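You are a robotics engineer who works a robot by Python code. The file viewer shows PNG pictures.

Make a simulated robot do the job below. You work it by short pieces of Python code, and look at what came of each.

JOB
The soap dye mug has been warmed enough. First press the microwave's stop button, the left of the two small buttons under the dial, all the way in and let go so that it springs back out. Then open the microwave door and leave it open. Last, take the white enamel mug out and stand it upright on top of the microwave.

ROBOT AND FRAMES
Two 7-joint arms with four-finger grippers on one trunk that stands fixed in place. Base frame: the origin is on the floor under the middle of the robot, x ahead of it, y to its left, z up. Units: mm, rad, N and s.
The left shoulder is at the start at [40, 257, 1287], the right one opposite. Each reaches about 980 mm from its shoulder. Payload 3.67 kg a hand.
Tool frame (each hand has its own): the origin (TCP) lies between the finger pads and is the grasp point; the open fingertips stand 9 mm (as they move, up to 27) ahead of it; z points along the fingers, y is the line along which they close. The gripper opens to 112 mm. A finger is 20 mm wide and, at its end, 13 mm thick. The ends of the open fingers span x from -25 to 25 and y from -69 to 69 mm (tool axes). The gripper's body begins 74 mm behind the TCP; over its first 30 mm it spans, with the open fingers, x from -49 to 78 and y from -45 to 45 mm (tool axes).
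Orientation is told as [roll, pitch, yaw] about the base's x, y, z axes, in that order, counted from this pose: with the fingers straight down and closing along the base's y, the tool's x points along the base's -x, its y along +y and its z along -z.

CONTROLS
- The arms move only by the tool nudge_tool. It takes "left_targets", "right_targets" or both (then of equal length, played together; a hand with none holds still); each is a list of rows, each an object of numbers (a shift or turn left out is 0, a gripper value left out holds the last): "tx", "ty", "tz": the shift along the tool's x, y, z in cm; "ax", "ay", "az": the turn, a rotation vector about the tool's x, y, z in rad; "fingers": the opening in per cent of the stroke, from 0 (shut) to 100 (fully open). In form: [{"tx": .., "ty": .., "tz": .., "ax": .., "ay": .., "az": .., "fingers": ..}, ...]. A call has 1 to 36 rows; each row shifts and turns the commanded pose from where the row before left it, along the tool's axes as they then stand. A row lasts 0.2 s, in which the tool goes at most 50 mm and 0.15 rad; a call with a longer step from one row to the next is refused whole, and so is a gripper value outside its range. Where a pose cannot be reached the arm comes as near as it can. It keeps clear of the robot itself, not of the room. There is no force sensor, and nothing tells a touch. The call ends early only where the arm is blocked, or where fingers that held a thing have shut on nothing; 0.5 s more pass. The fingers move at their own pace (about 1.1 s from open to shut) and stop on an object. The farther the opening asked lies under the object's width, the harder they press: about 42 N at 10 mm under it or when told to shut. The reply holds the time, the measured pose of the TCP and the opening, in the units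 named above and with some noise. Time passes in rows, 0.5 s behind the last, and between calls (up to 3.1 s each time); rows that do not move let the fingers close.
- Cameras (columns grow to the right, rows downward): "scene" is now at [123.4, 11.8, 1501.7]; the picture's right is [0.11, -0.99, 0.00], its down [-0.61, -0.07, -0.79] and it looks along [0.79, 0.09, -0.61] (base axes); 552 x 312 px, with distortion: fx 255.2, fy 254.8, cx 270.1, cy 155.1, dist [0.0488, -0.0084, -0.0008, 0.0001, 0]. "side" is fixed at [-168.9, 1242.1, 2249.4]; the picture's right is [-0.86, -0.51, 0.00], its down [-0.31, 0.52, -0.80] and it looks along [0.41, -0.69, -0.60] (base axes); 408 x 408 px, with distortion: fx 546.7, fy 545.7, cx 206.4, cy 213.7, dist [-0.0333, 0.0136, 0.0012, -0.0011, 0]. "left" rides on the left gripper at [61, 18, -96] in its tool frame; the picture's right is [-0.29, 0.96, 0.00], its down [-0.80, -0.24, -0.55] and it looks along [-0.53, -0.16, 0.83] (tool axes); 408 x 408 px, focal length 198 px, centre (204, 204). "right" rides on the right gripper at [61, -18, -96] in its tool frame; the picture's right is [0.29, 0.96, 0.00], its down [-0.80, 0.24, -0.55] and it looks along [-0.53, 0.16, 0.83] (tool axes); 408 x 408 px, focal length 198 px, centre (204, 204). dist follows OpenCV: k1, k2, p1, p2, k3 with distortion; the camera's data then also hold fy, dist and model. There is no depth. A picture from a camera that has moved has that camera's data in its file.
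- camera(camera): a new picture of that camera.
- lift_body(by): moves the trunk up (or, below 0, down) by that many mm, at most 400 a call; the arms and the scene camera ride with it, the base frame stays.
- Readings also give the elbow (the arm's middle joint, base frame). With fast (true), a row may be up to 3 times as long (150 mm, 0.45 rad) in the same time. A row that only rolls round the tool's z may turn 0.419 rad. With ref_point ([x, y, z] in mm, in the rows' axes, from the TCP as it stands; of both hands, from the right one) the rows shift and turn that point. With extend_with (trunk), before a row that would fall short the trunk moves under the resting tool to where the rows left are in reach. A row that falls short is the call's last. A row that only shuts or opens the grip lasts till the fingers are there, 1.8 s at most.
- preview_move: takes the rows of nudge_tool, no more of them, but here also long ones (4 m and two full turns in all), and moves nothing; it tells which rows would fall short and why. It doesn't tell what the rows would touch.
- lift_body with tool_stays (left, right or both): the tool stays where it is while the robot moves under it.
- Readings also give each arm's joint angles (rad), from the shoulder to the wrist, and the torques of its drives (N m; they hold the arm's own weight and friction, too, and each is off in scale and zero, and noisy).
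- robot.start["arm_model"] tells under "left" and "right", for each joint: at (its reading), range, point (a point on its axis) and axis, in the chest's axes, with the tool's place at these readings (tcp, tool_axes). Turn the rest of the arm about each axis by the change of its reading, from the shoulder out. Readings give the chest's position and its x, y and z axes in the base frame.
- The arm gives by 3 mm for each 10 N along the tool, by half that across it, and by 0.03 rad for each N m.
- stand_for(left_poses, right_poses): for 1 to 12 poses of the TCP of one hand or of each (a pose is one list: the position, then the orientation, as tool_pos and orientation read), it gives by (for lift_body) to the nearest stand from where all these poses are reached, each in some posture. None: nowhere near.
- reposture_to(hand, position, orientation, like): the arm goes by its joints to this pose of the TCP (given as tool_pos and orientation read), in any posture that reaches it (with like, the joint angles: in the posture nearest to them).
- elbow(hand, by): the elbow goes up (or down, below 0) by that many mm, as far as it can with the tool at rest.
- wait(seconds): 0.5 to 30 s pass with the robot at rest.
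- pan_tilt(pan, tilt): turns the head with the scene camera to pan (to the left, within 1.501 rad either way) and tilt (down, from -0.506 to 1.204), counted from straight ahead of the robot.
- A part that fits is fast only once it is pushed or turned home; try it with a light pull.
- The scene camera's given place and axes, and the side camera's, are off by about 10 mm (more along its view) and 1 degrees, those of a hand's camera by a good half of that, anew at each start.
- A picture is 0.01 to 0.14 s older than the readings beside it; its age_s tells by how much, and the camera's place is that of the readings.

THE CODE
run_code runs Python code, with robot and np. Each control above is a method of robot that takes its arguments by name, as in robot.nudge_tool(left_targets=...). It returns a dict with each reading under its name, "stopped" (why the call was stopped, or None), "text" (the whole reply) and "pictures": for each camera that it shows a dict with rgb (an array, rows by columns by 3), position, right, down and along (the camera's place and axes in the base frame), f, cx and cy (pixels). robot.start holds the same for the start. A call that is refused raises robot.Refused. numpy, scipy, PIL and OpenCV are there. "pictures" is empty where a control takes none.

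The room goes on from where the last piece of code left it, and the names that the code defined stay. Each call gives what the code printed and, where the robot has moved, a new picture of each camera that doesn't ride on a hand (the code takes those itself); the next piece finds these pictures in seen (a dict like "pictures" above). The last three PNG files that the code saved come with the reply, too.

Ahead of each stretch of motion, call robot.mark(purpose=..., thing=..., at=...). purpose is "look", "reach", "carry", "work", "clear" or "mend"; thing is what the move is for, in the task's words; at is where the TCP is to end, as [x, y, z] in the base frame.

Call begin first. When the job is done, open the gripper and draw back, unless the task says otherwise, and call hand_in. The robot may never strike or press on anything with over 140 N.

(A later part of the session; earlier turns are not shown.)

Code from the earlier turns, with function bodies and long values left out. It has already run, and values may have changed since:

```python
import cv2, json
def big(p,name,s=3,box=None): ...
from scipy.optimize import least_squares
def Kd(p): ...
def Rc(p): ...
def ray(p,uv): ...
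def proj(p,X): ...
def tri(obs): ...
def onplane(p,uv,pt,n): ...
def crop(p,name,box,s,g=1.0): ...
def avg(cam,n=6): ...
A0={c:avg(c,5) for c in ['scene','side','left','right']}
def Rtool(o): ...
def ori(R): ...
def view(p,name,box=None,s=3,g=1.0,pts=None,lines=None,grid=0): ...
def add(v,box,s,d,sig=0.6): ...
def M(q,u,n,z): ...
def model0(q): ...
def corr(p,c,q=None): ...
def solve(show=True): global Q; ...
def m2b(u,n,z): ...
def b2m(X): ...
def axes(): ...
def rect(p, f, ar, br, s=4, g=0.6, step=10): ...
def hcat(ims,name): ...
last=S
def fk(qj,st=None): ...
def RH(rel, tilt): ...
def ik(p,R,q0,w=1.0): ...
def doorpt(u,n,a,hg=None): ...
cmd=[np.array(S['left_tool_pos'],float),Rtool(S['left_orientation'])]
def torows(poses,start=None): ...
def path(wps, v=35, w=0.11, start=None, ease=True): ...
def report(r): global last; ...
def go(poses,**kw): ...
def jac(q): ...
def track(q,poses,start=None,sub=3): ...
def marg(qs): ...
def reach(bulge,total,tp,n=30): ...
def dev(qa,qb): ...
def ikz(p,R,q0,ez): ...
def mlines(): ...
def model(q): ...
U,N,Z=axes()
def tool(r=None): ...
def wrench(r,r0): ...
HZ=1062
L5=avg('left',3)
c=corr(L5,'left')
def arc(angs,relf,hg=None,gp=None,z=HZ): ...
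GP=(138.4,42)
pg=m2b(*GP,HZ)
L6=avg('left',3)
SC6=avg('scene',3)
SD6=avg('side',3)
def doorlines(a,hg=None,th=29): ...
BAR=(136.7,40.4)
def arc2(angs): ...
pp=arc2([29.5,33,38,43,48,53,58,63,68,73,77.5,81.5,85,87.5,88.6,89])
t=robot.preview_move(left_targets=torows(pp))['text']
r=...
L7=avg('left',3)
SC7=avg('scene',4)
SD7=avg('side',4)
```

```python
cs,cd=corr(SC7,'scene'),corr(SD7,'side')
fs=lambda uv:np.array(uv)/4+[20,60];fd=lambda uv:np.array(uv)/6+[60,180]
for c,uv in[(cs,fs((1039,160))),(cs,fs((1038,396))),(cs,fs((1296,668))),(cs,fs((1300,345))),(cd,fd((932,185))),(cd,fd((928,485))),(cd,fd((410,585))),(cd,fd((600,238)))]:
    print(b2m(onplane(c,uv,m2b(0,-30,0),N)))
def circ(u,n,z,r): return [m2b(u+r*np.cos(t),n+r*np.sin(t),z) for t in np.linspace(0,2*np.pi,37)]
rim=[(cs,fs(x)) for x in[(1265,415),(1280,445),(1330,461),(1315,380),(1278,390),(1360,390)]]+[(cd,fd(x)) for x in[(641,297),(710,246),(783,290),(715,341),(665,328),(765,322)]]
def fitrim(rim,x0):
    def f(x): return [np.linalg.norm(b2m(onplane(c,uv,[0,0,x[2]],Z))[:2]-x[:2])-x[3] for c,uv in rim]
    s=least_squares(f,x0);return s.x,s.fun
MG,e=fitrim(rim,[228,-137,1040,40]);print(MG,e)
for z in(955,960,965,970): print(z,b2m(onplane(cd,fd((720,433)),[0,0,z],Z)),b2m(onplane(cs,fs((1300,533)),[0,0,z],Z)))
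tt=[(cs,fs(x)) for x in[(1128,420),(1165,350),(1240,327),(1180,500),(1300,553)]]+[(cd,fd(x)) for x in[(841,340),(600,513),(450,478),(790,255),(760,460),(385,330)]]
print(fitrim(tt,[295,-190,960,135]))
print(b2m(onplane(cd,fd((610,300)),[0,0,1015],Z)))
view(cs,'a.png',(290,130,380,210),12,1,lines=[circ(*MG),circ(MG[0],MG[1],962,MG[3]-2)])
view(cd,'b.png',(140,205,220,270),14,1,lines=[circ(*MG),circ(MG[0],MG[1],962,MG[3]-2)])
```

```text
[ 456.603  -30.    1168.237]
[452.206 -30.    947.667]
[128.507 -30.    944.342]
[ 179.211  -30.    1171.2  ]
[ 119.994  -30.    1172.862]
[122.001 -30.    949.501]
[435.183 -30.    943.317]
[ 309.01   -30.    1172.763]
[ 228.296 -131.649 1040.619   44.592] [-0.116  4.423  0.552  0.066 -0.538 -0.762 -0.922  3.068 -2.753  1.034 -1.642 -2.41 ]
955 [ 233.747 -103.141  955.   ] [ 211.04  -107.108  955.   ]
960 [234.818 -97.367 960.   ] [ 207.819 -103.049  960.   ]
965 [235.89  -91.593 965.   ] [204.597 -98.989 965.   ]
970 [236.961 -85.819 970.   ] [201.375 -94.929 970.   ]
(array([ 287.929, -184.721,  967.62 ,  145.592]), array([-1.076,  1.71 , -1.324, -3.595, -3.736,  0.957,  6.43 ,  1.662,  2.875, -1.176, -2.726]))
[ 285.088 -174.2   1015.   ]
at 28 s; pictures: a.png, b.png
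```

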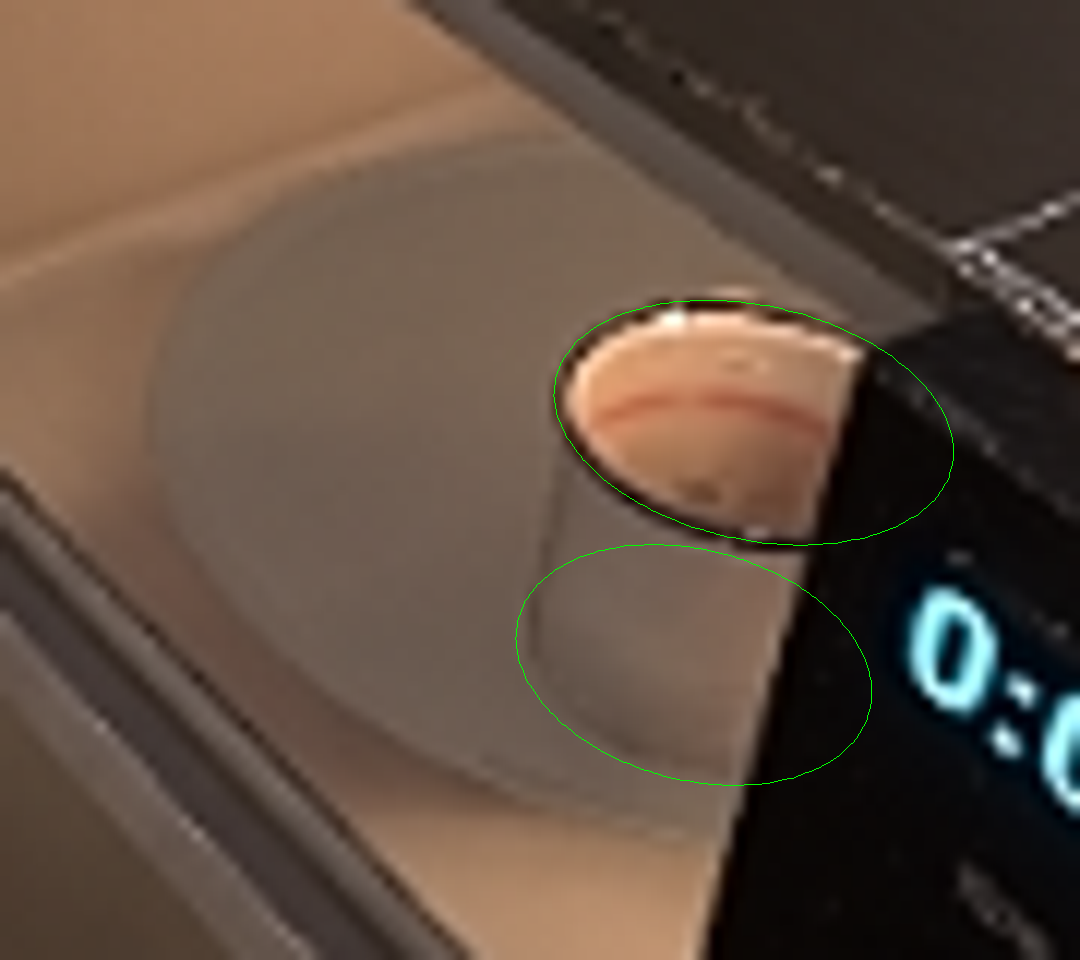

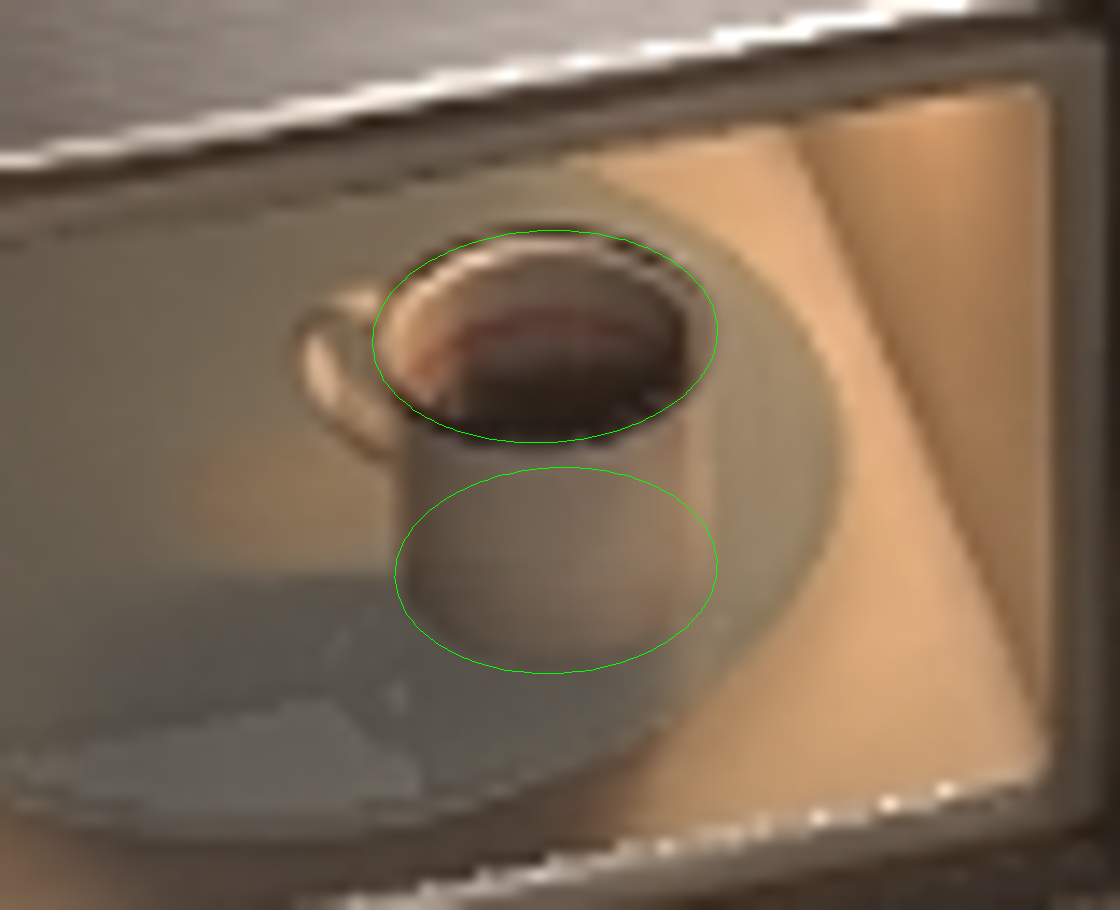

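```python
Rn=cmd[1].copy();pn=cmd[0].copy()
def release_path(rel,tilt):
    a=[[pn-1.0*Rn[:,1],Rn,23],[pn-2*Rn[:,1],Rn,23],[pn-2*Rn[:,1]-4*Rn[:,2],Rn,23],[pn-2*Rn[:,1]-18*Rn[:,2],Rn,23],[pn-2*Rn[:,1]-42*Rn[:,2],Rn,23]]
    b=path([(m2b(522,428,1062),RH(-20,0)),(m2b(440,436,1060),RH(-15,4)),(m2b(345,380,1052),RH(-8,10)),(m2b(255,210,1030),RH(rel*.5,tilt)),(m2b(222,20,1012),RH(rel,tilt))],v=36,start=a[-1][:2],ease=False)
    e=b[-1];d=b[-2];b=b[:-1]+[[d[0]+.65*(e[0]-d[0]),e[1],None],e]
    for w in b:
        if b2m(w[0])[0]<335:w[2]=100
    return a+b
for rel,tilt in((10,15),(10,20),(6,22)):
    pp=release_path(rel,tilt);R=RH(rel,tilt)
    rest=[[m2b(228,-133,1005),R],[m2b(228,-133,1025),R],[m2b(228,70,1030),R],[m2b(228,70,1270),R],[m2b(228,-140,1270),R],[m2b(228,-140,1236),R]]
    qs=track(last['left_joint angles'],pp+rest)
    print(rel,tilt,len(pp),robot.preview_move(left_targets=torows(pp+rest))['text'])
    for i in list(range(4,len(pp),3))+list(range(len(pp)-1,len(qs))):print(i,qs[i],b2m(fk(qs[i])[2][3]).round())
for w in pp:print(b2m(w[0]).round(),w[2])
```

```text
10 15 24 left hand would fall short: row 17, 18, 19, 20, 21, 22, 23, 24, 25, 26, 27, 28 (row 17: joint 3, 7 at its end (1 is at the shoulder); short by 13.0 mm and 0.017 rad; another posture of the arm reaches the last pose; with extend_with the robot looks for a place from which the rows are in reach)
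4 [ 0.419  1.079 -0.323  0.925 -0.452  1.622 -1.728] [ 248.  702. 1138.]
7 [-0.773  1.361  0.423  1.439 -0.06   1.299 -1.945] [ 192.  816. 1222.]
10 [-1.051  1.078  0.752  1.916 -0.365  0.945 -1.757] [ 107.  864. 1192.]
13 [-1.105  1.103  0.679  2.195 -0.448  0.518 -1.695] [ 110.  865. 1200.]
16 [-0.682  1.332  0.148  2.311 -0.369  0.005 -1.724] [ 187.  816. 1204.]
19 [ 0.359  1.196 -0.875  2.236 -0.124 -0.297 -1.973] [ 238.  730. 1151.]
22 [ 0.567  0.905 -1.032  2.069 -0.042 -0.461 -2.117] [ 246.  639. 1093.]
23 [ 0.59   0.87  -1.046  2.039 -0.033 -0.468 -2.13 ] [ 246.  626. 1089.]
24 [ 0.829  0.479 -1.158  1.579  0.052 -0.441 -2.224] [ 234.  476. 1075.]
25 [ 0.865  0.494 -1.168  1.609  0.095 -0.47  -2.232] [ 241.  475. 1085.]
26 [ 0.532  1.033 -0.996  2.171 -0.037 -0.445 -2.071] [ 249.  676. 1119.]
27 [ 1.112  1.12  -0.972  2.324  0.741 -0.744 -2.334] [ 296.  653. 1223.]
28 [ 1.266  0.51  -1.113  1.727  0.611 -0.777 -2.43 ] [ 285.  440. 1203.]
29 [ 1.209  0.517 -1.127  1.732  0.545 -0.739 -2.405] [ 282.  446. 1185.]
10 20 24 every row is in reach
4 [ 0.419  1.079 -0.323  0.925 -0.452  1.622 -1.728] [ 248.  702. 1138.]
7 [-0.773  1.361  0.423  1.439 -0.06   1.299 -1.945] [ 192.  816. 1222.]
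10 [-1.051  1.078  0.752  1.916 -0.365  0.945 -1.757] [ 107.  864. 1192.]
13 [-1.149  1.122  0.725  2.206 -0.481  0.502 -1.644] [ 114.  866. 1209.]
16 [-0.955  1.478  0.419  2.333 -0.456 -0.058 -1.523] [ 211.  804. 1250.]
19 [ 0.169  1.093 -0.612  2.253  0.423 -0.41  -2.579] [ 216.  731. 1114.]
22 [ 0.349  0.759 -0.736  2.082  0.33  -0.592 -2.644] [ 203.  635. 1040.]
23 [ 0.373  0.725 -0.751  2.052  0.326 -0.6   -2.653] [ 202.  622. 1036.]
24 [ 0.652  0.356 -0.876  1.586  0.331 -0.58  -2.74 ] [ 189.  470. 1030.]
25 [ 0.674  0.363 -0.871  1.614  0.35  -0.618 -2.74 ] [ 194.  467. 1035.]
26 [ 0.291  0.882 -0.676  2.184  0.37  -0.577 -2.612] [ 210.  673. 1064.]
27 [ 0.79   0.879 -0.566  2.301  0.841 -1.038 -2.628] [ 278.  607. 1138.]
28 [ 1.084  0.354 -0.832  1.699  0.63  -0.993 -2.708] [ 251.  408. 1147.]
29 [ 1.028  0.369 -0.85   1.709  0.591 -0.945 -2.7  ] [ 247.  418. 1130.]
6 22 24 every row is in reach
4 [ 0.419  1.079 -0.323  0.925 -0.452  1.622 -1.728] [ 248.  702. 1138.]
7 [-0.773  1.361  0.423  1.439 -0.06   1.299 -1.945] [ 192.  816. 1222.]
10 [-1.051  1.078  0.752  1.916 -0.365  0.945 -1.757] [ 107.  864. 1192.]
13 [-1.162  1.135  0.743  2.202 -0.493  0.513 -1.626] [ 117.  865. 1213.]
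16 [-1.467  1.524  0.94   2.324 -0.464 -0.032 -1.476] [ 220.  797. 1268.]
19 [-1.594  1.891  1.076  2.239 -0.303 -0.326 -1.479] [ 289.  689. 1267.]
22 [-1.615  2.196  1.125  2.066 -0.215 -0.462 -1.427] [ 313.  584. 1261.]
23 [-1.617  2.232  1.131  2.036 -0.204 -0.467 -1.423] [ 314.  571. 1261.]
24 [-1.632  2.65   1.176  1.569 -0.072 -0.388 -1.391] [ 289.  427. 1253.]
25 [-1.577  2.645  1.154  1.596 -0.019 -0.391 -1.401] [ 291.  428. 1271.]
26 [-1.55   2.073  1.077  2.165 -0.204 -0.433 -1.459] [ 308.  627. 1274.]
27 [-0.589  2.144  0.712  2.266  0.82  -0.323 -1.897] [ 259.  661. 1445.]
28 [-0.942  2.709  0.948  1.668  0.826 -0.267 -1.738] [ 246.  447. 1465.]
29 [-1.053  2.675  1.012  1.68   0.699 -0.314 -1.709] [ 263.  445. 1432.]
[ 520.  350. 1062.] 23
[ 521.  350. 1062.] 23
[ 522.  354. 1062.] 23
[ 528.  366. 1062.] 23
[ 537.  388. 1062.] 23
[ 526.  425. 1062.] None
[ 501.  432. 1062.] None
[ 462.  435. 1061.] None
[ 427.  435. 1059.] None
[ 395.  421. 1057.] None
[ 365.  399. 1054.] None
[ 341.  376. 1051.] None
[ 320.  350. 1048.] 100
[ 301.  321. 1044.] 100
[ 285.  289. 1040.] 100
[ 270.  256. 1035.] 100
[ 259.  223. 1031.] 100
[ 250.  191. 1028.] 100
[ 242.  158. 1024.] 100
[ 234.  124. 1021.] 100
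[ 228.   90. 1018.] 100
[ 224.   55. 1015.] 100
[ 223.   32. 1013.] 100
[ 222.   20. 1012.] 100
at 28 s; pictures: scene, side
```

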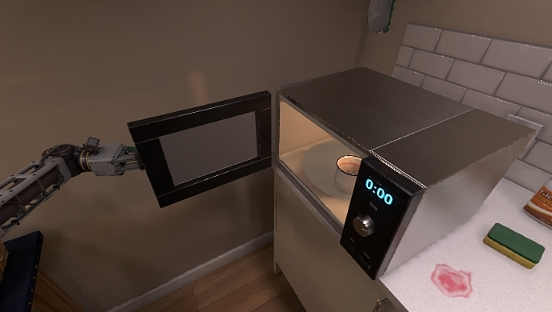

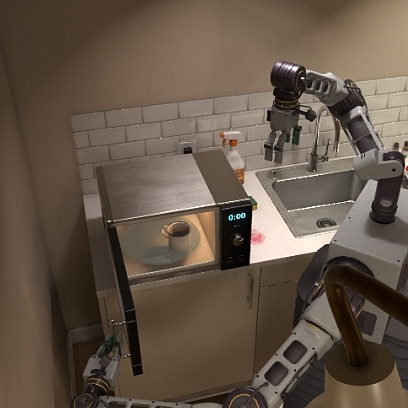

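```python
def release_path(rel,tilt,mid):
    a=[[pn-1.0*Rn[:,1],Rn,23],[pn-2*Rn[:,1],Rn,23],[pn-2*Rn[:,1]-3*Rn[:,2],Rn,23],[pn-2*Rn[:,1]-16*Rn[:,2],Rn,23],[pn-2*Rn[:,1]-42*Rn[:,2],Rn,23]]
    b=path([(m2b(522,428,mid[0][0]),RH(*mid[0][1:])),(m2b(440,436,mid[1][0]),RH(*mid[1][1:])),(m2b(350,378,mid[2][0]),RH(*mid[2][1:])),(m2b(265,210,mid[3][0]),RH(*mid[3][1:])),(m2b(222,20,1012),RH(rel,tilt))],v=36,start=a[-1][:2],ease=False)
    e=b[-1];d=b[-2];b=b[:-1]+[[d[0]+.65*(e[0]-d[0]),e[1],None],e]
    for w in b:
        if b2m(w[0])[0]<335:w[2]=100
    return a+b
mids={'A':[(1058,-20,0),(1045,-15,0),(1030,-8,0),(1018,0,5)],
'B':[(1058,-20,0),(1045,-18,0),(1030,-14,0),(1018,-6,3)],
'C':[(1058,-20,0),(1045,-10,0),(1030,2,0),(1018,10,4)],
'D':[(1060,-20,0),(1055,-15,0),(1045,-8,0),(1030,2,4)]}
for k,mid in mids.items():
    for rel,tilt in((10,15),(8,17),(11,13)):
        pp=release_path(rel,tilt,mid);R=RH(rel,tilt)
        rest=[[m2b(228,-133,1005),R],[m2b(228,-133,1025),R],[m2b(228,70,1030),R],[m2b(228,70,1270),R],[m2b(228,-140,1270),R],[m2b(228,-140,1236),R]]
        print(k,rel,tilt,len(pp),robot.preview_move(left_targets=torows(pp+rest))['text'][:170])
        if tilt==15:
            qs=track(last['left_joint angles'],pp+rest)
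            for i in [10,13,16,19,len(pp)-1,len(pp),len(qs)-3,len(qs)-1]:print('  ',i,qs[i],b2m(fk(qs[i])[2][3]).round())
```

```text
A 10 15 24 every row is in reach
   10 [-0.923  1.092  0.547  1.812 -0.183  1.014 -1.964] [ 117.  853. 1175.]
   13 [-0.881  1.075  0.409  2.053 -0.203  0.658 -2.013] [ 113.  851. 1164.]
   16 [-0.499  1.126 -0.024  2.161 -0.202  0.27  -2.053] [ 155.  812. 1137.]
   19 [ 0.15   1.106 -0.672  2.165 -0.209 -0.137 -2.003] [ 214.  736. 1116.]
   23 [ 0.574  0.865 -1.029  2.039 -0.021 -0.468 -2.153] [ 244.  627. 1086.]
   24 [ 0.817  0.474 -1.143  1.579  0.062 -0.441 -2.247] [ 231.  476. 1072.]
   27 [ 1.092  1.113 -0.951  2.324  0.743 -0.75  -2.344] [ 295.  653. 1220.]
   29 [ 1.197  0.512 -1.112  1.732  0.545 -0.745 -2.419] [ 280.  445. 1182.]
A 8 17 24 every row is in reach
A 11 13 24 every row is in reach
B 10 15 24 every row is in reach
   10 [-0.875  1.151  0.496  1.75  -0.175  1.109 -1.964] [ 136.  845. 1181.]
   13 [-0.824  1.136  0.359  1.983 -0.183  0.778 -2.015] [ 134.  842. 1170.]
   16 [-0.424  1.154 -0.083  2.09  -0.184  0.417 -2.053] [ 167.  804. 1140.]
   19 [ 0.17   1.118 -0.686  2.135 -0.272 -0.05  -1.929] [ 217.  735. 1120.]
   23 [ 0.64   0.888 -1.103  2.039 -0.073 -0.47  -2.059] [ 253.  625. 1098.]
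   24 [ 0.865  0.492 -1.206  1.579  0.021 -0.439 -2.151] [ 240.  475. 1084.]
   27 [ 1.179  1.137 -1.042  2.324  0.734 -0.724 -2.301] [ 297.  656. 1234.]
   29 [ 1.251  0.533 -1.177  1.732  0.546 -0.721 -2.36 ] [ 286.  448. 1197.]
B 8 17 24 every row is in reach
B 11 13 24 every row is in reach
C 10 15 24 every row is in reach
   10 [-0.986  1.004  0.599  1.912 -0.178  0.851 -1.985] [  87.  865. 1168.]
   13 [-0.913  0.962  0.418  2.151 -0.201  0.475 -2.067] [  78.  859. 1146.]
   16 [-0.551  0.975  0.003  2.239 -0.231  0.091 -2.127] [ 114.  815. 1101.]
   19 [ 0.023  1.007 -0.554  2.197 -0.163 -0.237 -2.141] [ 188.  737. 1084.]
   23 [ 0.482  0.823 -0.923  2.039  0.061 -0.469 -2.3  ] [ 228.  629. 1066.]
   24 [ 0.747  0.442 -1.05   1.579  0.123 -0.447 -2.393] [ 217.  478. 1055.]
   27 [ 0.966  1.066 -0.817  2.324  0.754 -0.797 -2.415] [ 291.  646. 1195.]
   29 [ 1.12   0.474 -1.019  1.732  0.539 -0.78  -2.504] [ 270.  440. 1159.]
C 8 17 24 every row is in reach
C 11 13 24 every row is in reach
D 10 15 24 left hand would fall short: row 17, 18, 19, 20, 21 (row 17: joint 7 at its end (1 is at the shoulder); short by 29.0 mm and 0.035 rad; another posture of the arm reaches 
   10 [-0.94   1.077  0.595  1.841 -0.206  1.005 -1.921] [ 112.  856. 1175.]
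   13 [-0.901  1.056  0.454  2.088 -0.227  0.636 -1.972] [ 107.  854. 1163.]
   16 [-0.525  1.099  0.015  2.196 -0.224  0.231 -2.034] [ 147.  814. 1131.]
   19 [ 0.132  1.097 -0.648  2.183 -0.206 -0.163 -2.01 ] [ 212.  736. 1113.]
   23 [ 0.562  0.86  -1.014  2.039 -0.01  -0.468 -2.172] [ 242.  627. 1083.]
   24 [ 0.808  0.47  -1.131  1.579  0.07  -0.442 -2.266] [ 230.  477. 1070.]
   27 [ 1.075  1.108 -0.932  2.324  0.744 -0.756 -2.354] [ 295.  652. 1217.]
   29 [ 1.186  0.507 -1.099  1.732  0.544 -0.75  -2.431] [ 279.  445. 1179.]
D 8 17 24 left hand would fall short: row 17, 18, 19, 20, 21 (row 17: joint 7 at its end (1 is at the shoulder); short by 29.0 mm and 0.035 rad; another posture of the arm reaches 
D 11 13 24 left hand would fall short: row 17, 18, 19, 20, 21, 22, 23, 24, 25, 26, 27, 28 (row 17: joint 7 at its end (1 is at the shoulder); short by 29.0 mm and 0.035 rad; another
at 28 s; pictures: scene, side
```

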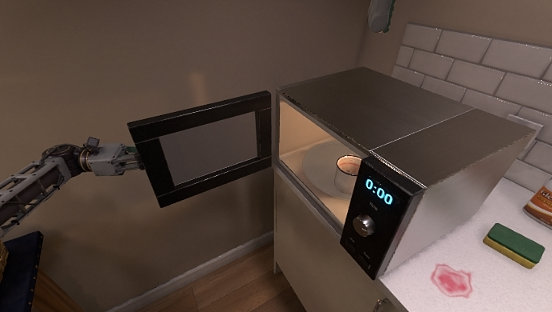

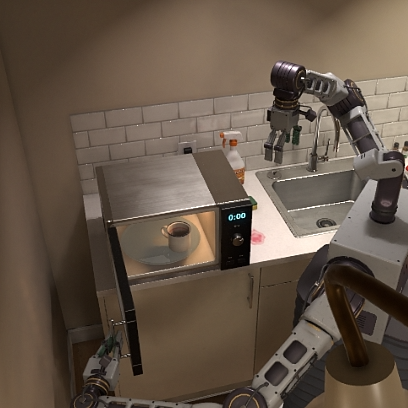

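```python
pp=release_path(10,15,mids['B']);Rm=RH(10,15)
robot.mark(purpose="clear",thing="microwave door handle",at=list(map(float,pp[4][0])))
r=go(pp[:5])
rest=[[m2b(228,-133,1005),Rm],[m2b(228,-133,1025),Rm],[m2b(228,70,1030),Rm],[m2b(228,70,1270),Rm],[m2b(228,-140,1270),Rm],[m2b(228,-140,1236),Rm]]
if not r['stopped'] and r['left_opening']>20:
    for k in 'BAC':
        pp=release_path(10,15,mids[k])[5:]
        t=robot.preview_move(left_targets=torows(pp+rest))['text'];print(k,t)
        if t.startswith('every'):
            robot.mark(purpose="reach",thing="white enamel mug",at=list(map(float,rest[0][0])))
            r=go(pp);break
L8=avg('left',4);SC8=avg('scene',3);SD8=avg('side',3)
cav=[[m2b(125,-30,946),m2b(454,-30,946),m2b(454,-30,1170),m2b(125,-30,1170),m2b(125,-30,946)]]
view(corr(L8,'left'),'a.png',None,3,1,lines=[circ(*MG),circ(MG[0],MG[1],964,41)]+cav)
view(corr(L8,'left'),'b.png',(110,20,250,160),9,1)
view(corr(SC8,'scene'),'c.png',(20,60,430,290),4,.7,lines=doorlines(89)+mlines()[:1])
```

```text
stopped None | m [ 537.2  388.7 1061.6] err [-0.2  0.2 -0.4] rot err [-0.001 -0.    -0.001] open 26.1
 q [0.394, 1.089, -0.309, 0.948, -0.442, 1.616, -1.728] tau [11.41, 19.93, 8.68, 6.91, 1.24, 0.41, 0.0] elbow [131.0, 563.3, 1140.3] chest [5.2, 2.7, 1285.3]
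B every row is in reach
stopped None | m [ 221.8   19.7 1011.1] err [-0.2 -0.3 -0.9] rot err [-0.002  0.    -0.001] open 112.0
 q [0.318, 0.728, -0.733, 2.054, 0.211, -0.49, -2.585] tau [10.58, 4.44, 8.36, 14.19, -0.2, 2.03, -0.04] elbow [150.8, 473.6, 1029.9] chest [5.5, 1.0, 1284.3]
at 35 s; pictures: scene, side, a.png, b.png, c.png
```

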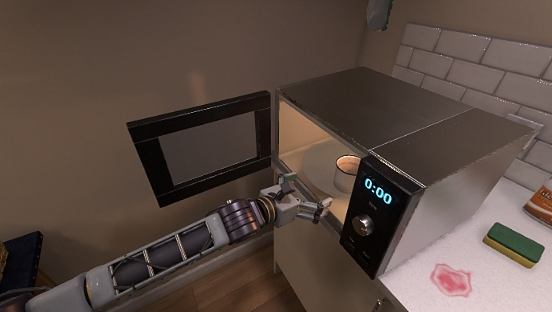

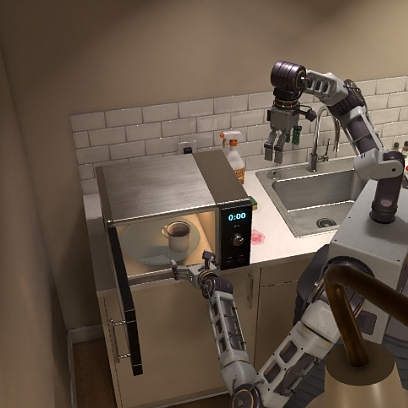

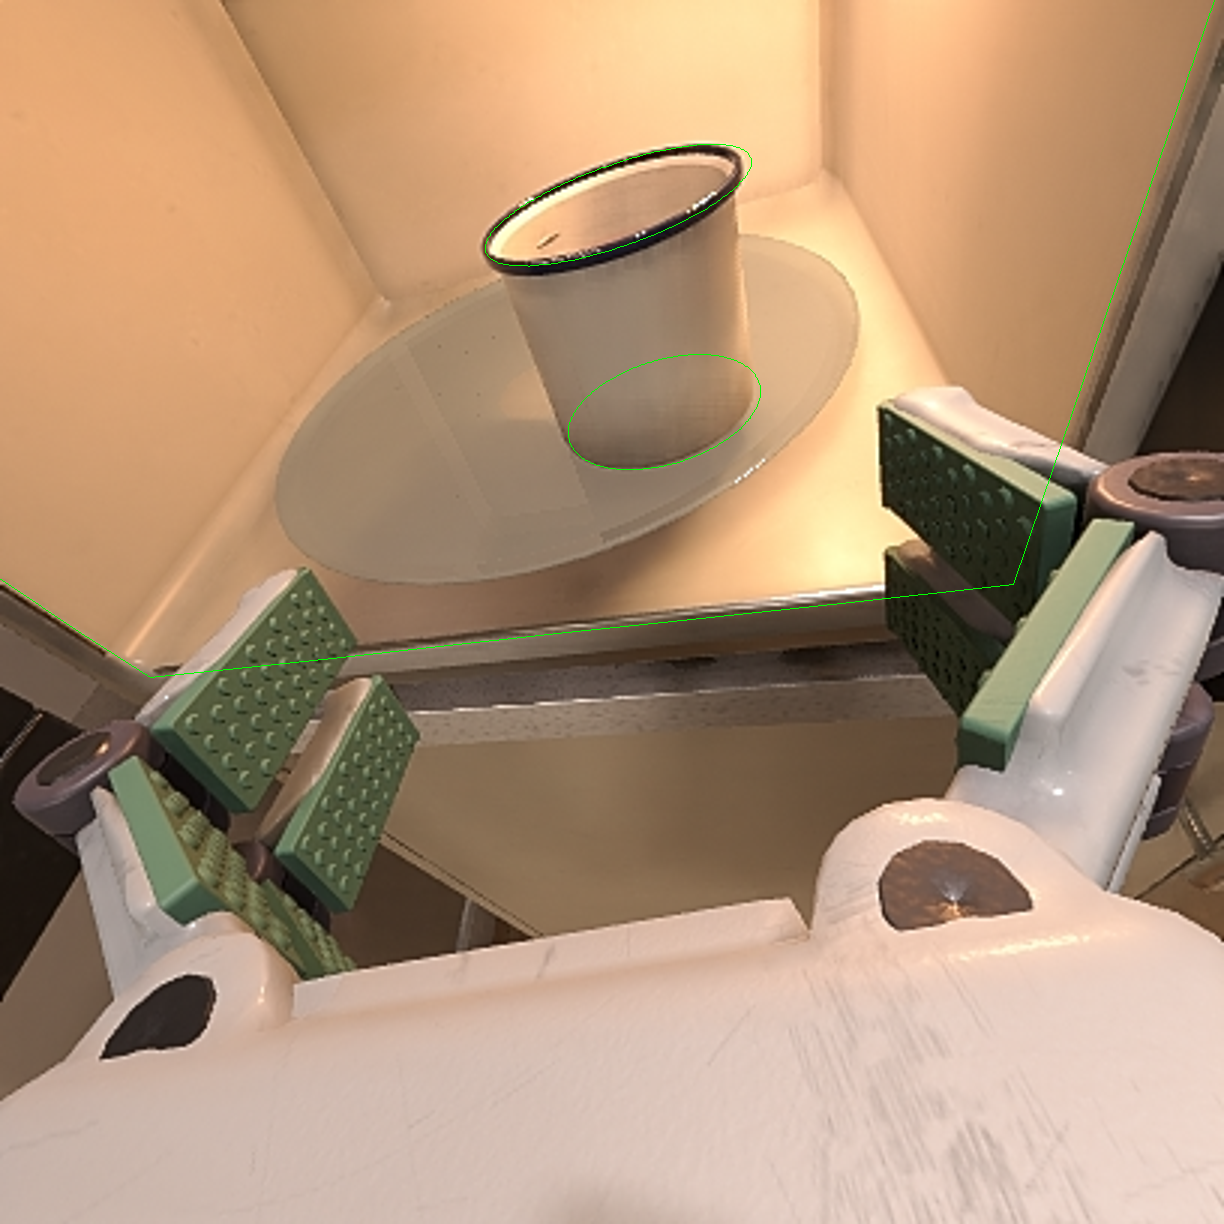

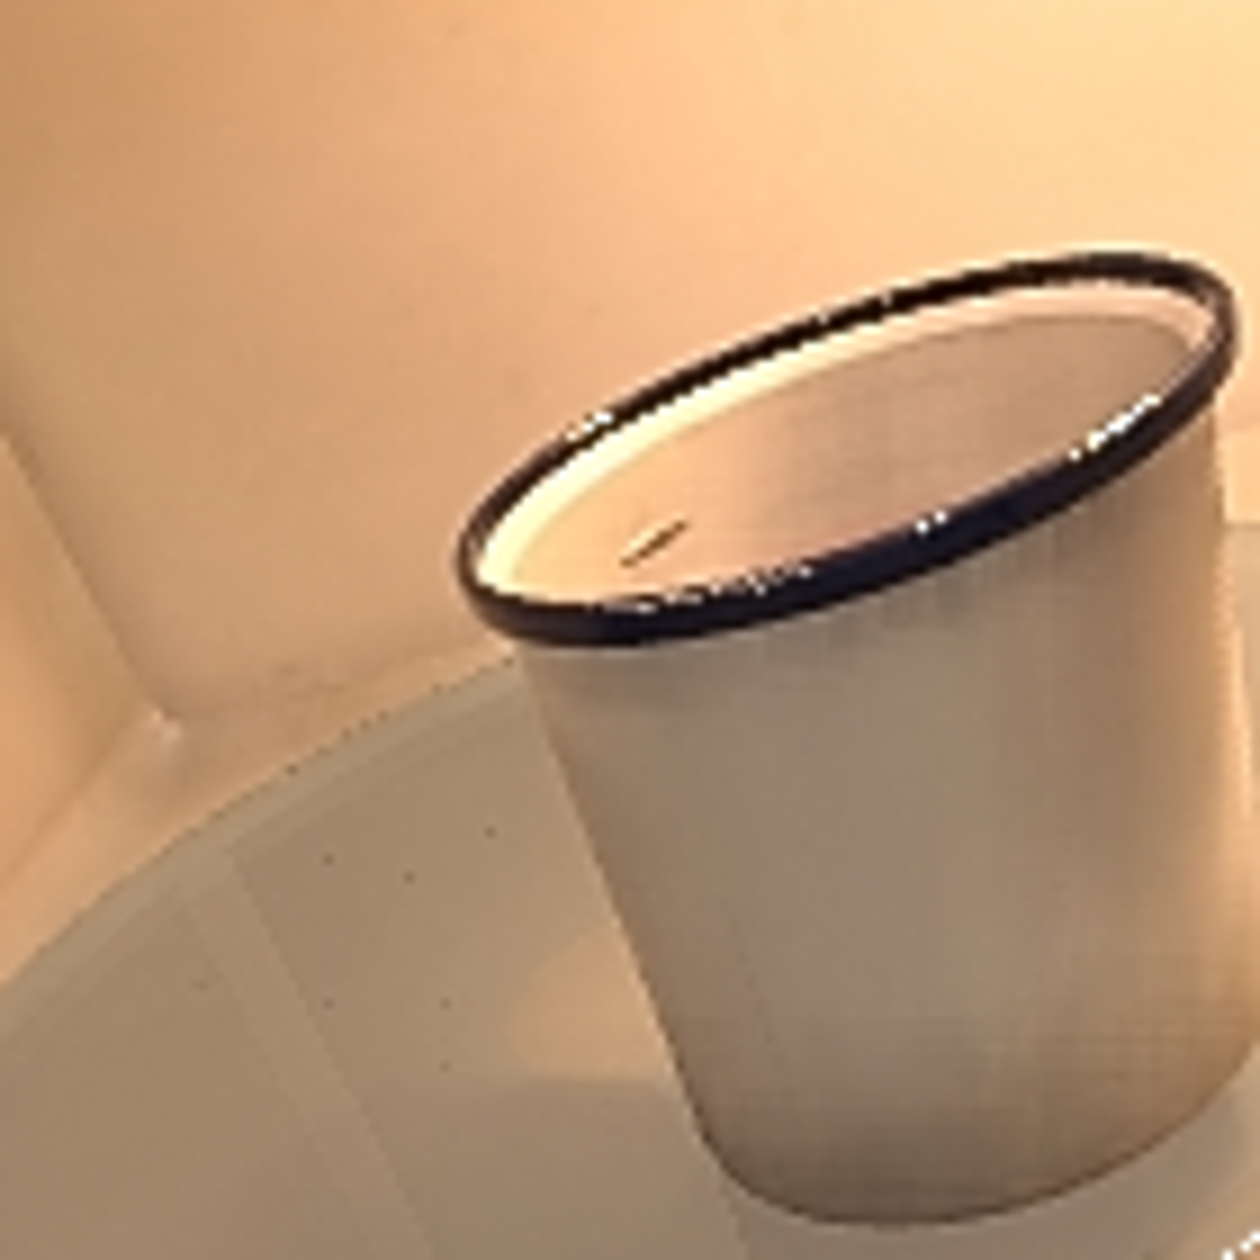

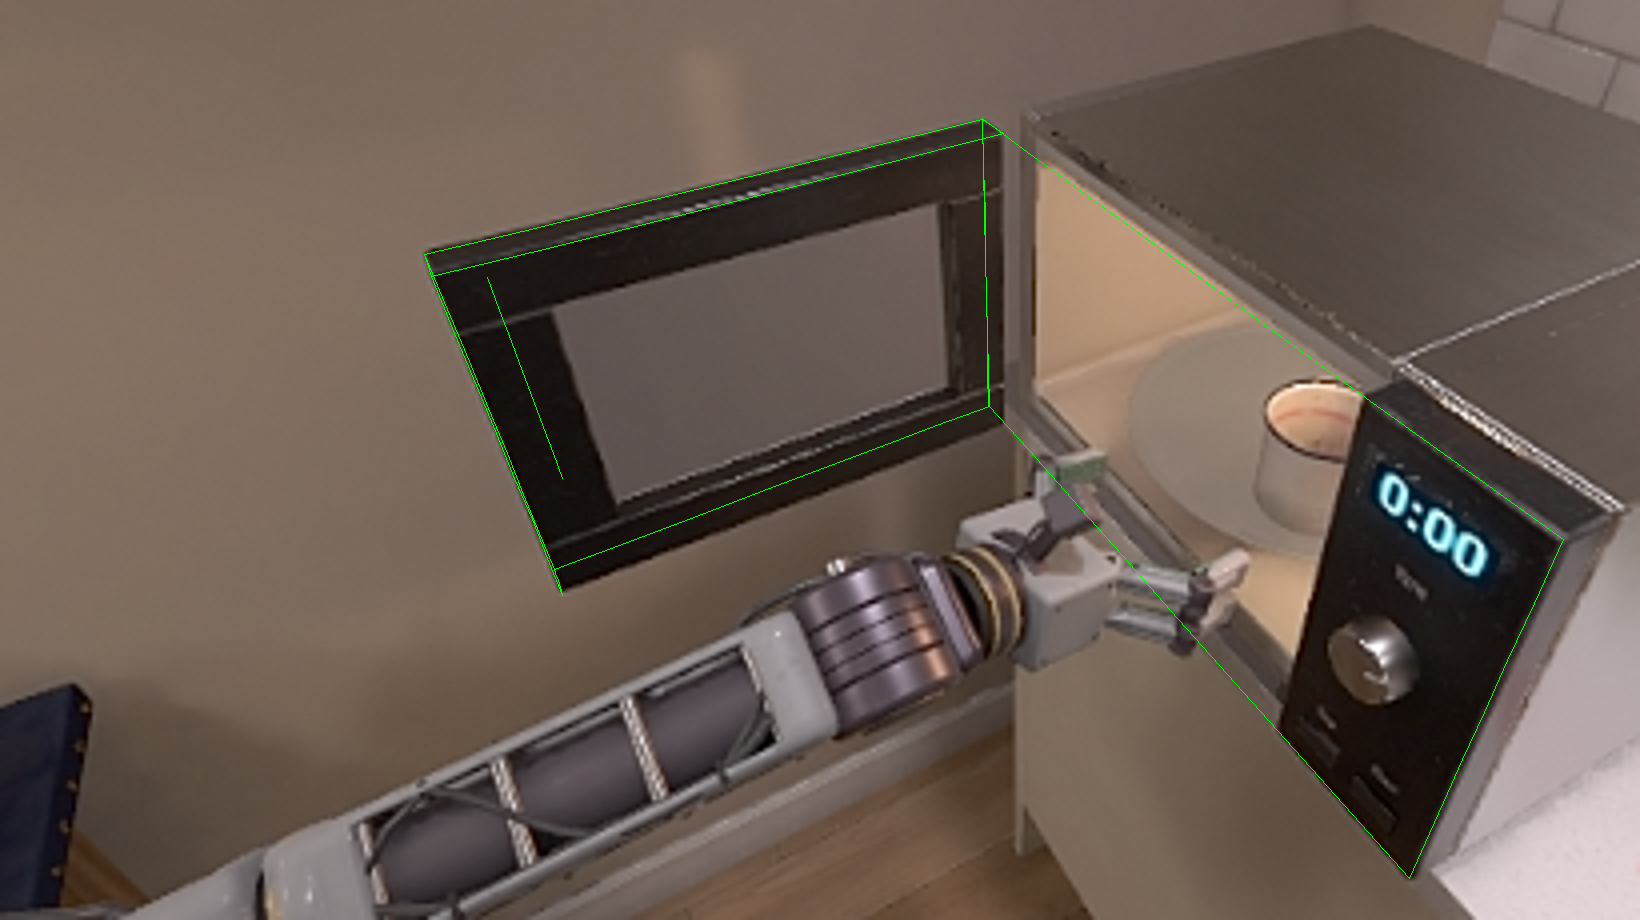

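```python
cl=corr(L8,'left');fl=lambda uv:np.array(uv)/9+[110,20]
rim2=[(cl,fl(x)) for x in[(468,570),(520,490),(700,378),(900,300),(1110,266),(1200,280),(1225,335),(1160,420),(1000,515),(800,590),(620,624),(510,616)]]
rim2+=[(cs,np.array(x)/12+[290,130]) for x in[(562,390),(600,470),(700,525),(780,540),(620,325),(720,305),(820,328)]]+[(cd,np.array(x)/14+[140,205]) for x in[(550,228),(540,438),(420,412),(660,405)]]
def fitpx(obs,x0):
    def f(x):
        out=[]
        for c,uv in obs:
            t=np.linspace(0,2*np.pi,721);X=m2b(x[0],x[1],x[2])+x[3]*(np.outer(np.cos(t),U)+np.outer(np.sin(t),N))
            out.append(cv2.pointPolygonTest(proj(c,X).astype(np.float32),tuple(map(float,uv)),True))
        return out
    s=least_squares(f,x0,diff_step=1e-3);return s.x,s.fun
MG,e=fitpx(rim2,MG);print(MG,e)
for uv in[(540,715),(690,1105),(1220,450),(1255,950)]:
    o,v=ray(cl,fl(uv));n=np.cross(v,Z);n/=np.linalg.norm(n);print('radius',(m2b(*MG[:3])-o)@n)
for z in(958,961,964,967):print(z,[np.linalg.norm(b2m(onplane(cl,fl(uv),[0,0,z],Z))[:2]-MG[:2]).round(1) for uv in[(780,1208),(900,1225),(1100,1180)]])
tt2=[(cl,np.array(x)/3) for x in[(275,495),(420,583),(600,551),(800,432),(860,315),(780,238),(420,323),(320,398)]]+tt[:5]
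print(fitpx(tt2,[288,-185,964,145]))
```

```text
[ 230.072 -132.4   1039.759   43.162] [ 0.116 -0.01  -0.229 -0.678 -0.437 -0.125  0.707 -0.111 -0.307 -0.453 -0.403 -0.224  0.422  0.031 -0.114 -0.195  0.691  0.249  0.393 -0.546  0.242
  0.206  0.001]
radius 41.12475399935764
radius 41.25782214286166
radius -40.50853693559012
radius -38.543773496350475
958 [np.float64(36.5), np.float64(32.9), np.float64(32.9)]
961 [np.float64(38.3), np.float64(36.5), np.float64(36.9)]
964 [np.float64(40.5), np.float64(40.3), np.float64(40.9)]
967 [np.float64(43.1), np.float64(44.2), np.float64(45.0)]
(array([ 288.388, -186.766,  967.227,  146.228]), array([ 0.015,  0.185, -0.483, -0.275,  0.174, -0.296,  0.74 , -0.614,  0.071, -0.323,  0.418,  0.632,  0.751]))
at 35 s; pictures: none, as the robot has not moved
```

```python
pg=m2b(230,-130,1005)
pp=[[m2b(222.3,8,1011.5),Rm],[m2b(223,-18,1010.5),Rm],[m2b(224.3,-50,1009),Rm],[m2b(226,-80,1007.5),Rm],[m2b(228,-105,1006),Rm],[m2b(229.3,-121,1005.3),Rm],[m2b(229.9,-128,1005),Rm],[pg,Rm],[pg,Rm,62]]
t=robot.preview_move(left_targets=torows(pp+rest[1:]))['text'];print(t)
if t.startswith('every'):
    robot.mark(purpose="reach",thing="white enamel mug",at=list(map(float,pg)))
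    r=go(pp);rg=r
L9=avg('left',3);SC9=avg('scene',3);SD9=avg('side',3)
view(corr(L9,'left'),'a.png',None,3,1,lines=[circ(*MG)])
view(corr(SC9,'scene'),'b.png',(240,110,400,260),7,.9)
view(corr(SD9,'side'),'c.png',(110,195,250,305),9,.9)
```

```text
every row is in reach
stopped None | m [ 230.8 -130.  1004.5] err [ 0.8  0.  -0.5] rot err [-0.003  0.001 -0.003] open 81.7
 q [0.644, 0.405, -0.916, 1.604, 0.211, -0.463, -2.595] tau [16.26, -0.79, 8.77, 14.54, -0.24, 2.06, -0.06] elbow [258.0, 371.1, 1030.0] chest [5.9, 0.0, 1286.4]
at 37 s; pictures: scene, side, a.png, b.png, c.png
```

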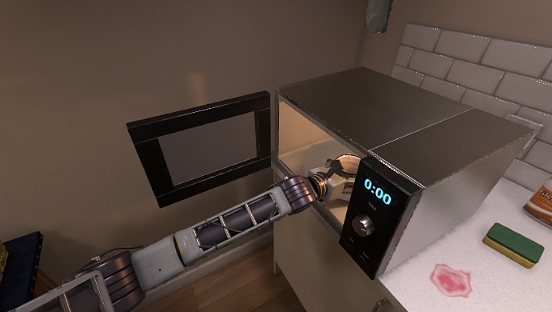

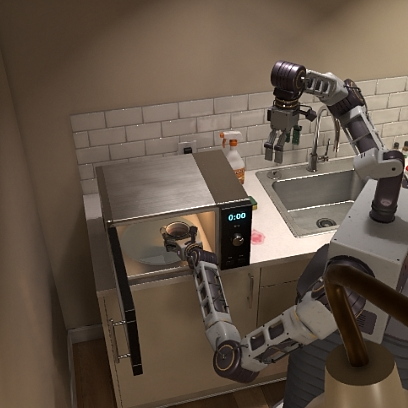

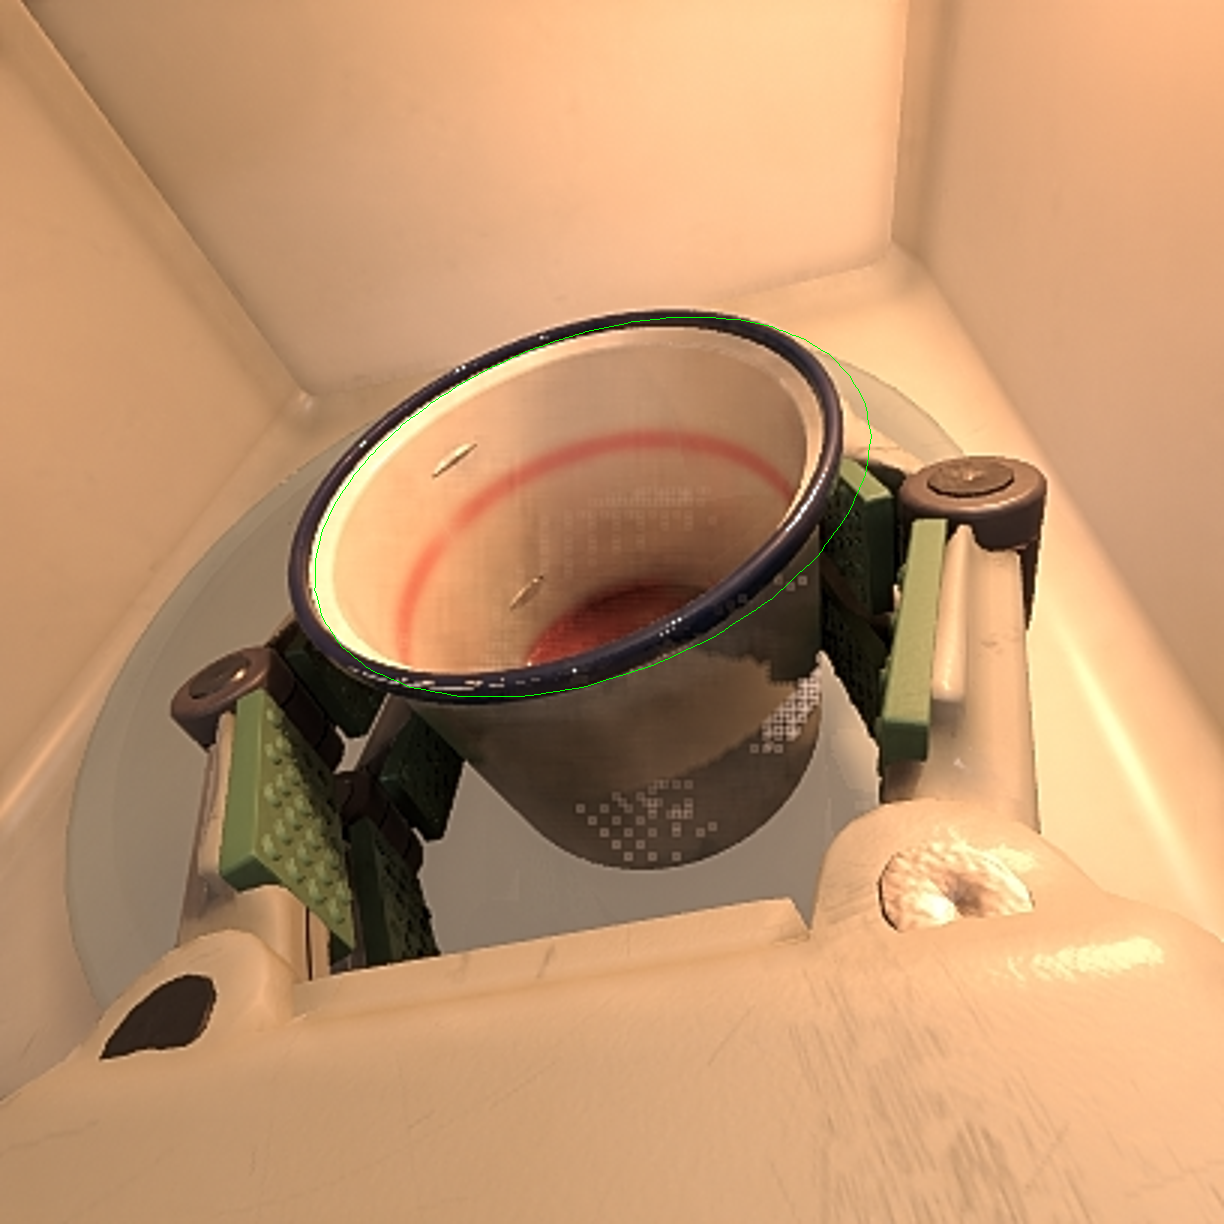

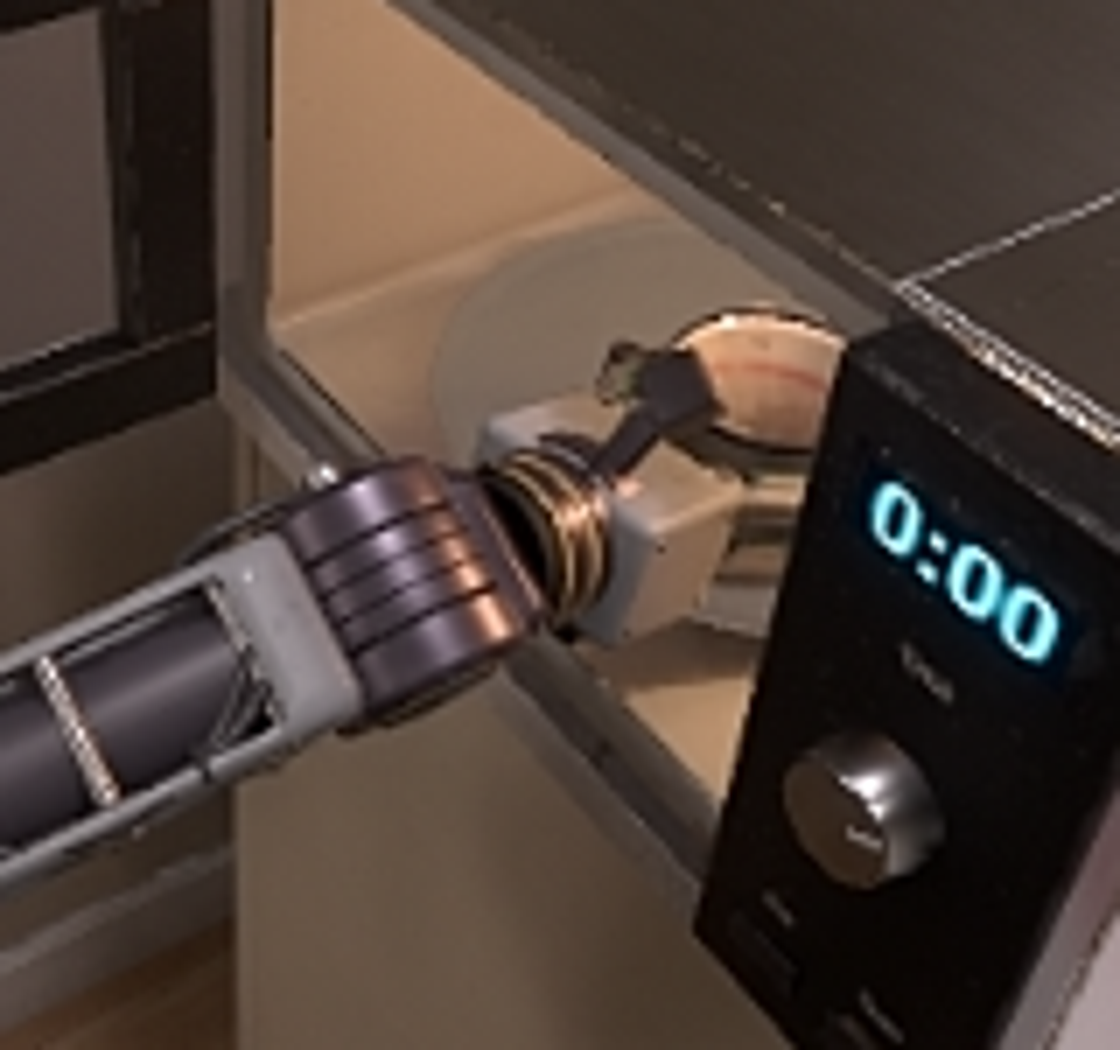

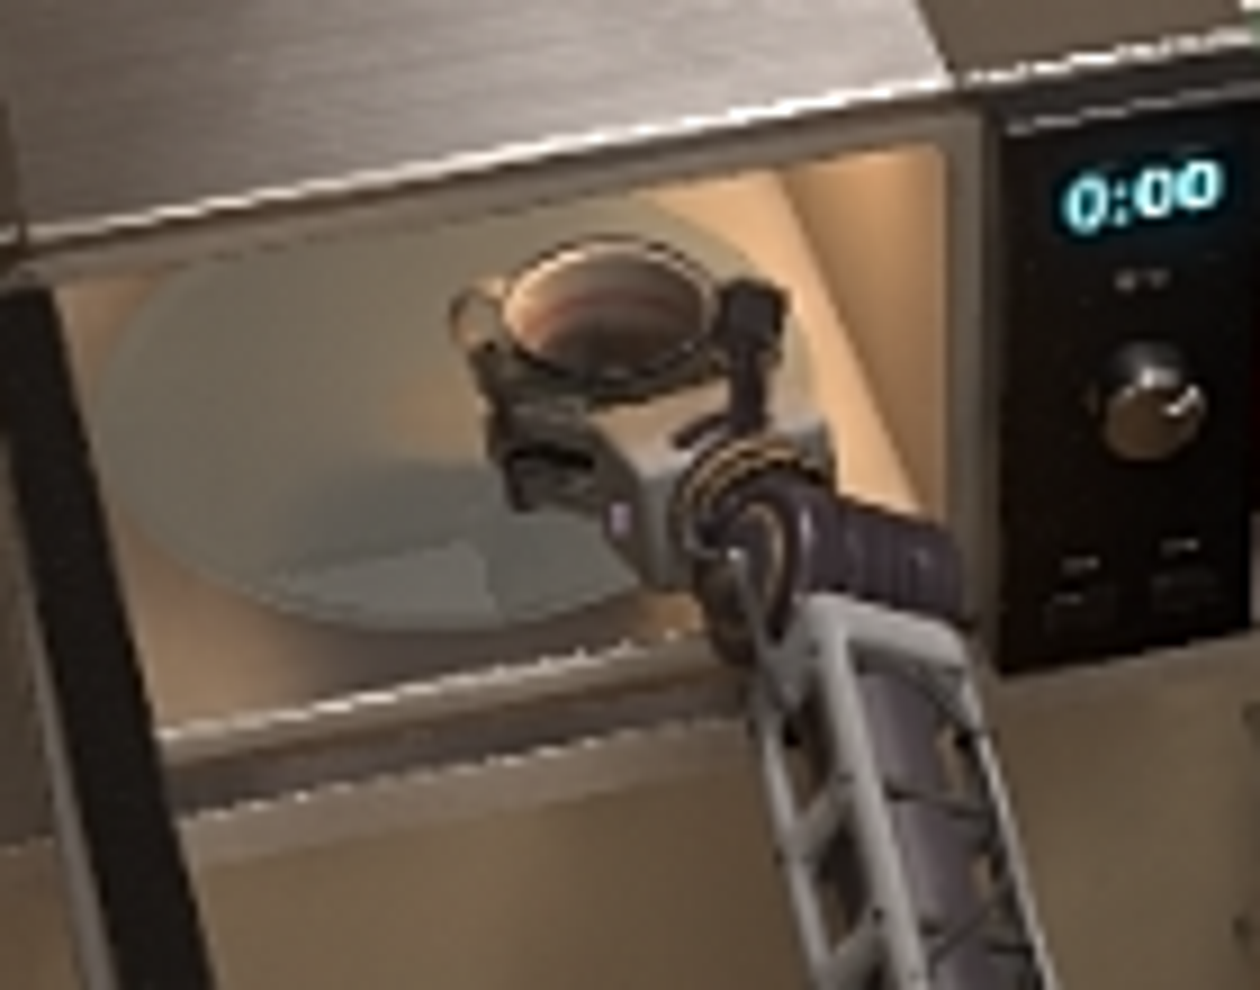

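```python
pp=[[m2b(230,-130,1011),Rm],[m2b(230,-127,1019),Rm]]
pp+=path([(m2b(230,-100,1025),Rm),(m2b(232,25,1030),Rm),(m2b(235,70,1090),Rm),(m2b(238,68,1215),Rm),(m2b(240,20,1274),Rm),(m2b(242,-110,1272),Rm),(m2b(243,-152,1254),Rm)],v=32,start=pp[-1][:2])
for w in pp:print(b2m(w[0]).round(),end=' ')
t=robot.preview_move(left_targets=torows(pp+[[m2b(243,-152,1236),Rm]]))['text'];print(len(pp),t)
if t.startswith('every'):
    robot.mark(purpose="carry",thing="white enamel mug",at=list(map(float,m2b(243,-152,1237))))
    r=go(pp);rh=r
L10=avg('left',3);SC10=avg('scene',4);SD10=avg('side',3)
p,R=tool();pm=b2m(p);ml=[circ(pm[0]+1,pm[1]-2,pm[2]+35.3,43.2),circ(pm[0]+1,pm[1]-2,pm[2]-42,39),circ(pm[0]+1,pm[1]-2,Q['zt'],39)]
view(corr(L10,'left'),'a.png',None,3,.8,lines=ml)
view(corr(SC10,'scene'),'b.png',(260,30,420,160),8,.7,lines=ml)
view(corr(SD10,'side'),'c.png',(110,135,250,245),9,.9,lines=ml)
```

```text
[ 230. -130. 1011.] [ 230. -127. 1019.] [ 230. -115. 1022.] [ 230.  -92. 1026.] [ 230.  -58. 1027.] [ 231.  -25. 1028.] [ 231.    6. 1029.] [ 232.   32. 1032.] [ 234.   56. 1055.] [ 235.   70. 1087.] [ 236.   70. 1116.] [ 237.   70. 1149.] [ 237.   69. 1182.] [ 238.   68. 1212.] [ 239.   58. 1243.] [ 240.   34. 1269.] [ 240.    8. 1274.] [ 241.  -22. 1274.] [ 241.  -55. 1273.] [ 242.  -88. 1273.] [ 242. -119. 1271.] [ 243. -141. 1260.] [ 243. -152. 1254.] 23 every row is in reach
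stopped None | m [ 243.3 -153.1 1252.4] err [ 0.3 -1.1 -1.6] rot err [-0.001 -0.002 -0.002] open 81.7
 q [1.072, 0.4, -0.89, 1.684, 0.578, -0.829, -2.651] tau [19.46, -0.69, 10.79, 9.28, -0.34, 2.47, 0.0] elbow [342.1, 367.7, 1141.7] chest [5.7, -0.3, 1285.2]
at 42 s; pictures: scene, side, a.png, b.png, c.png
```

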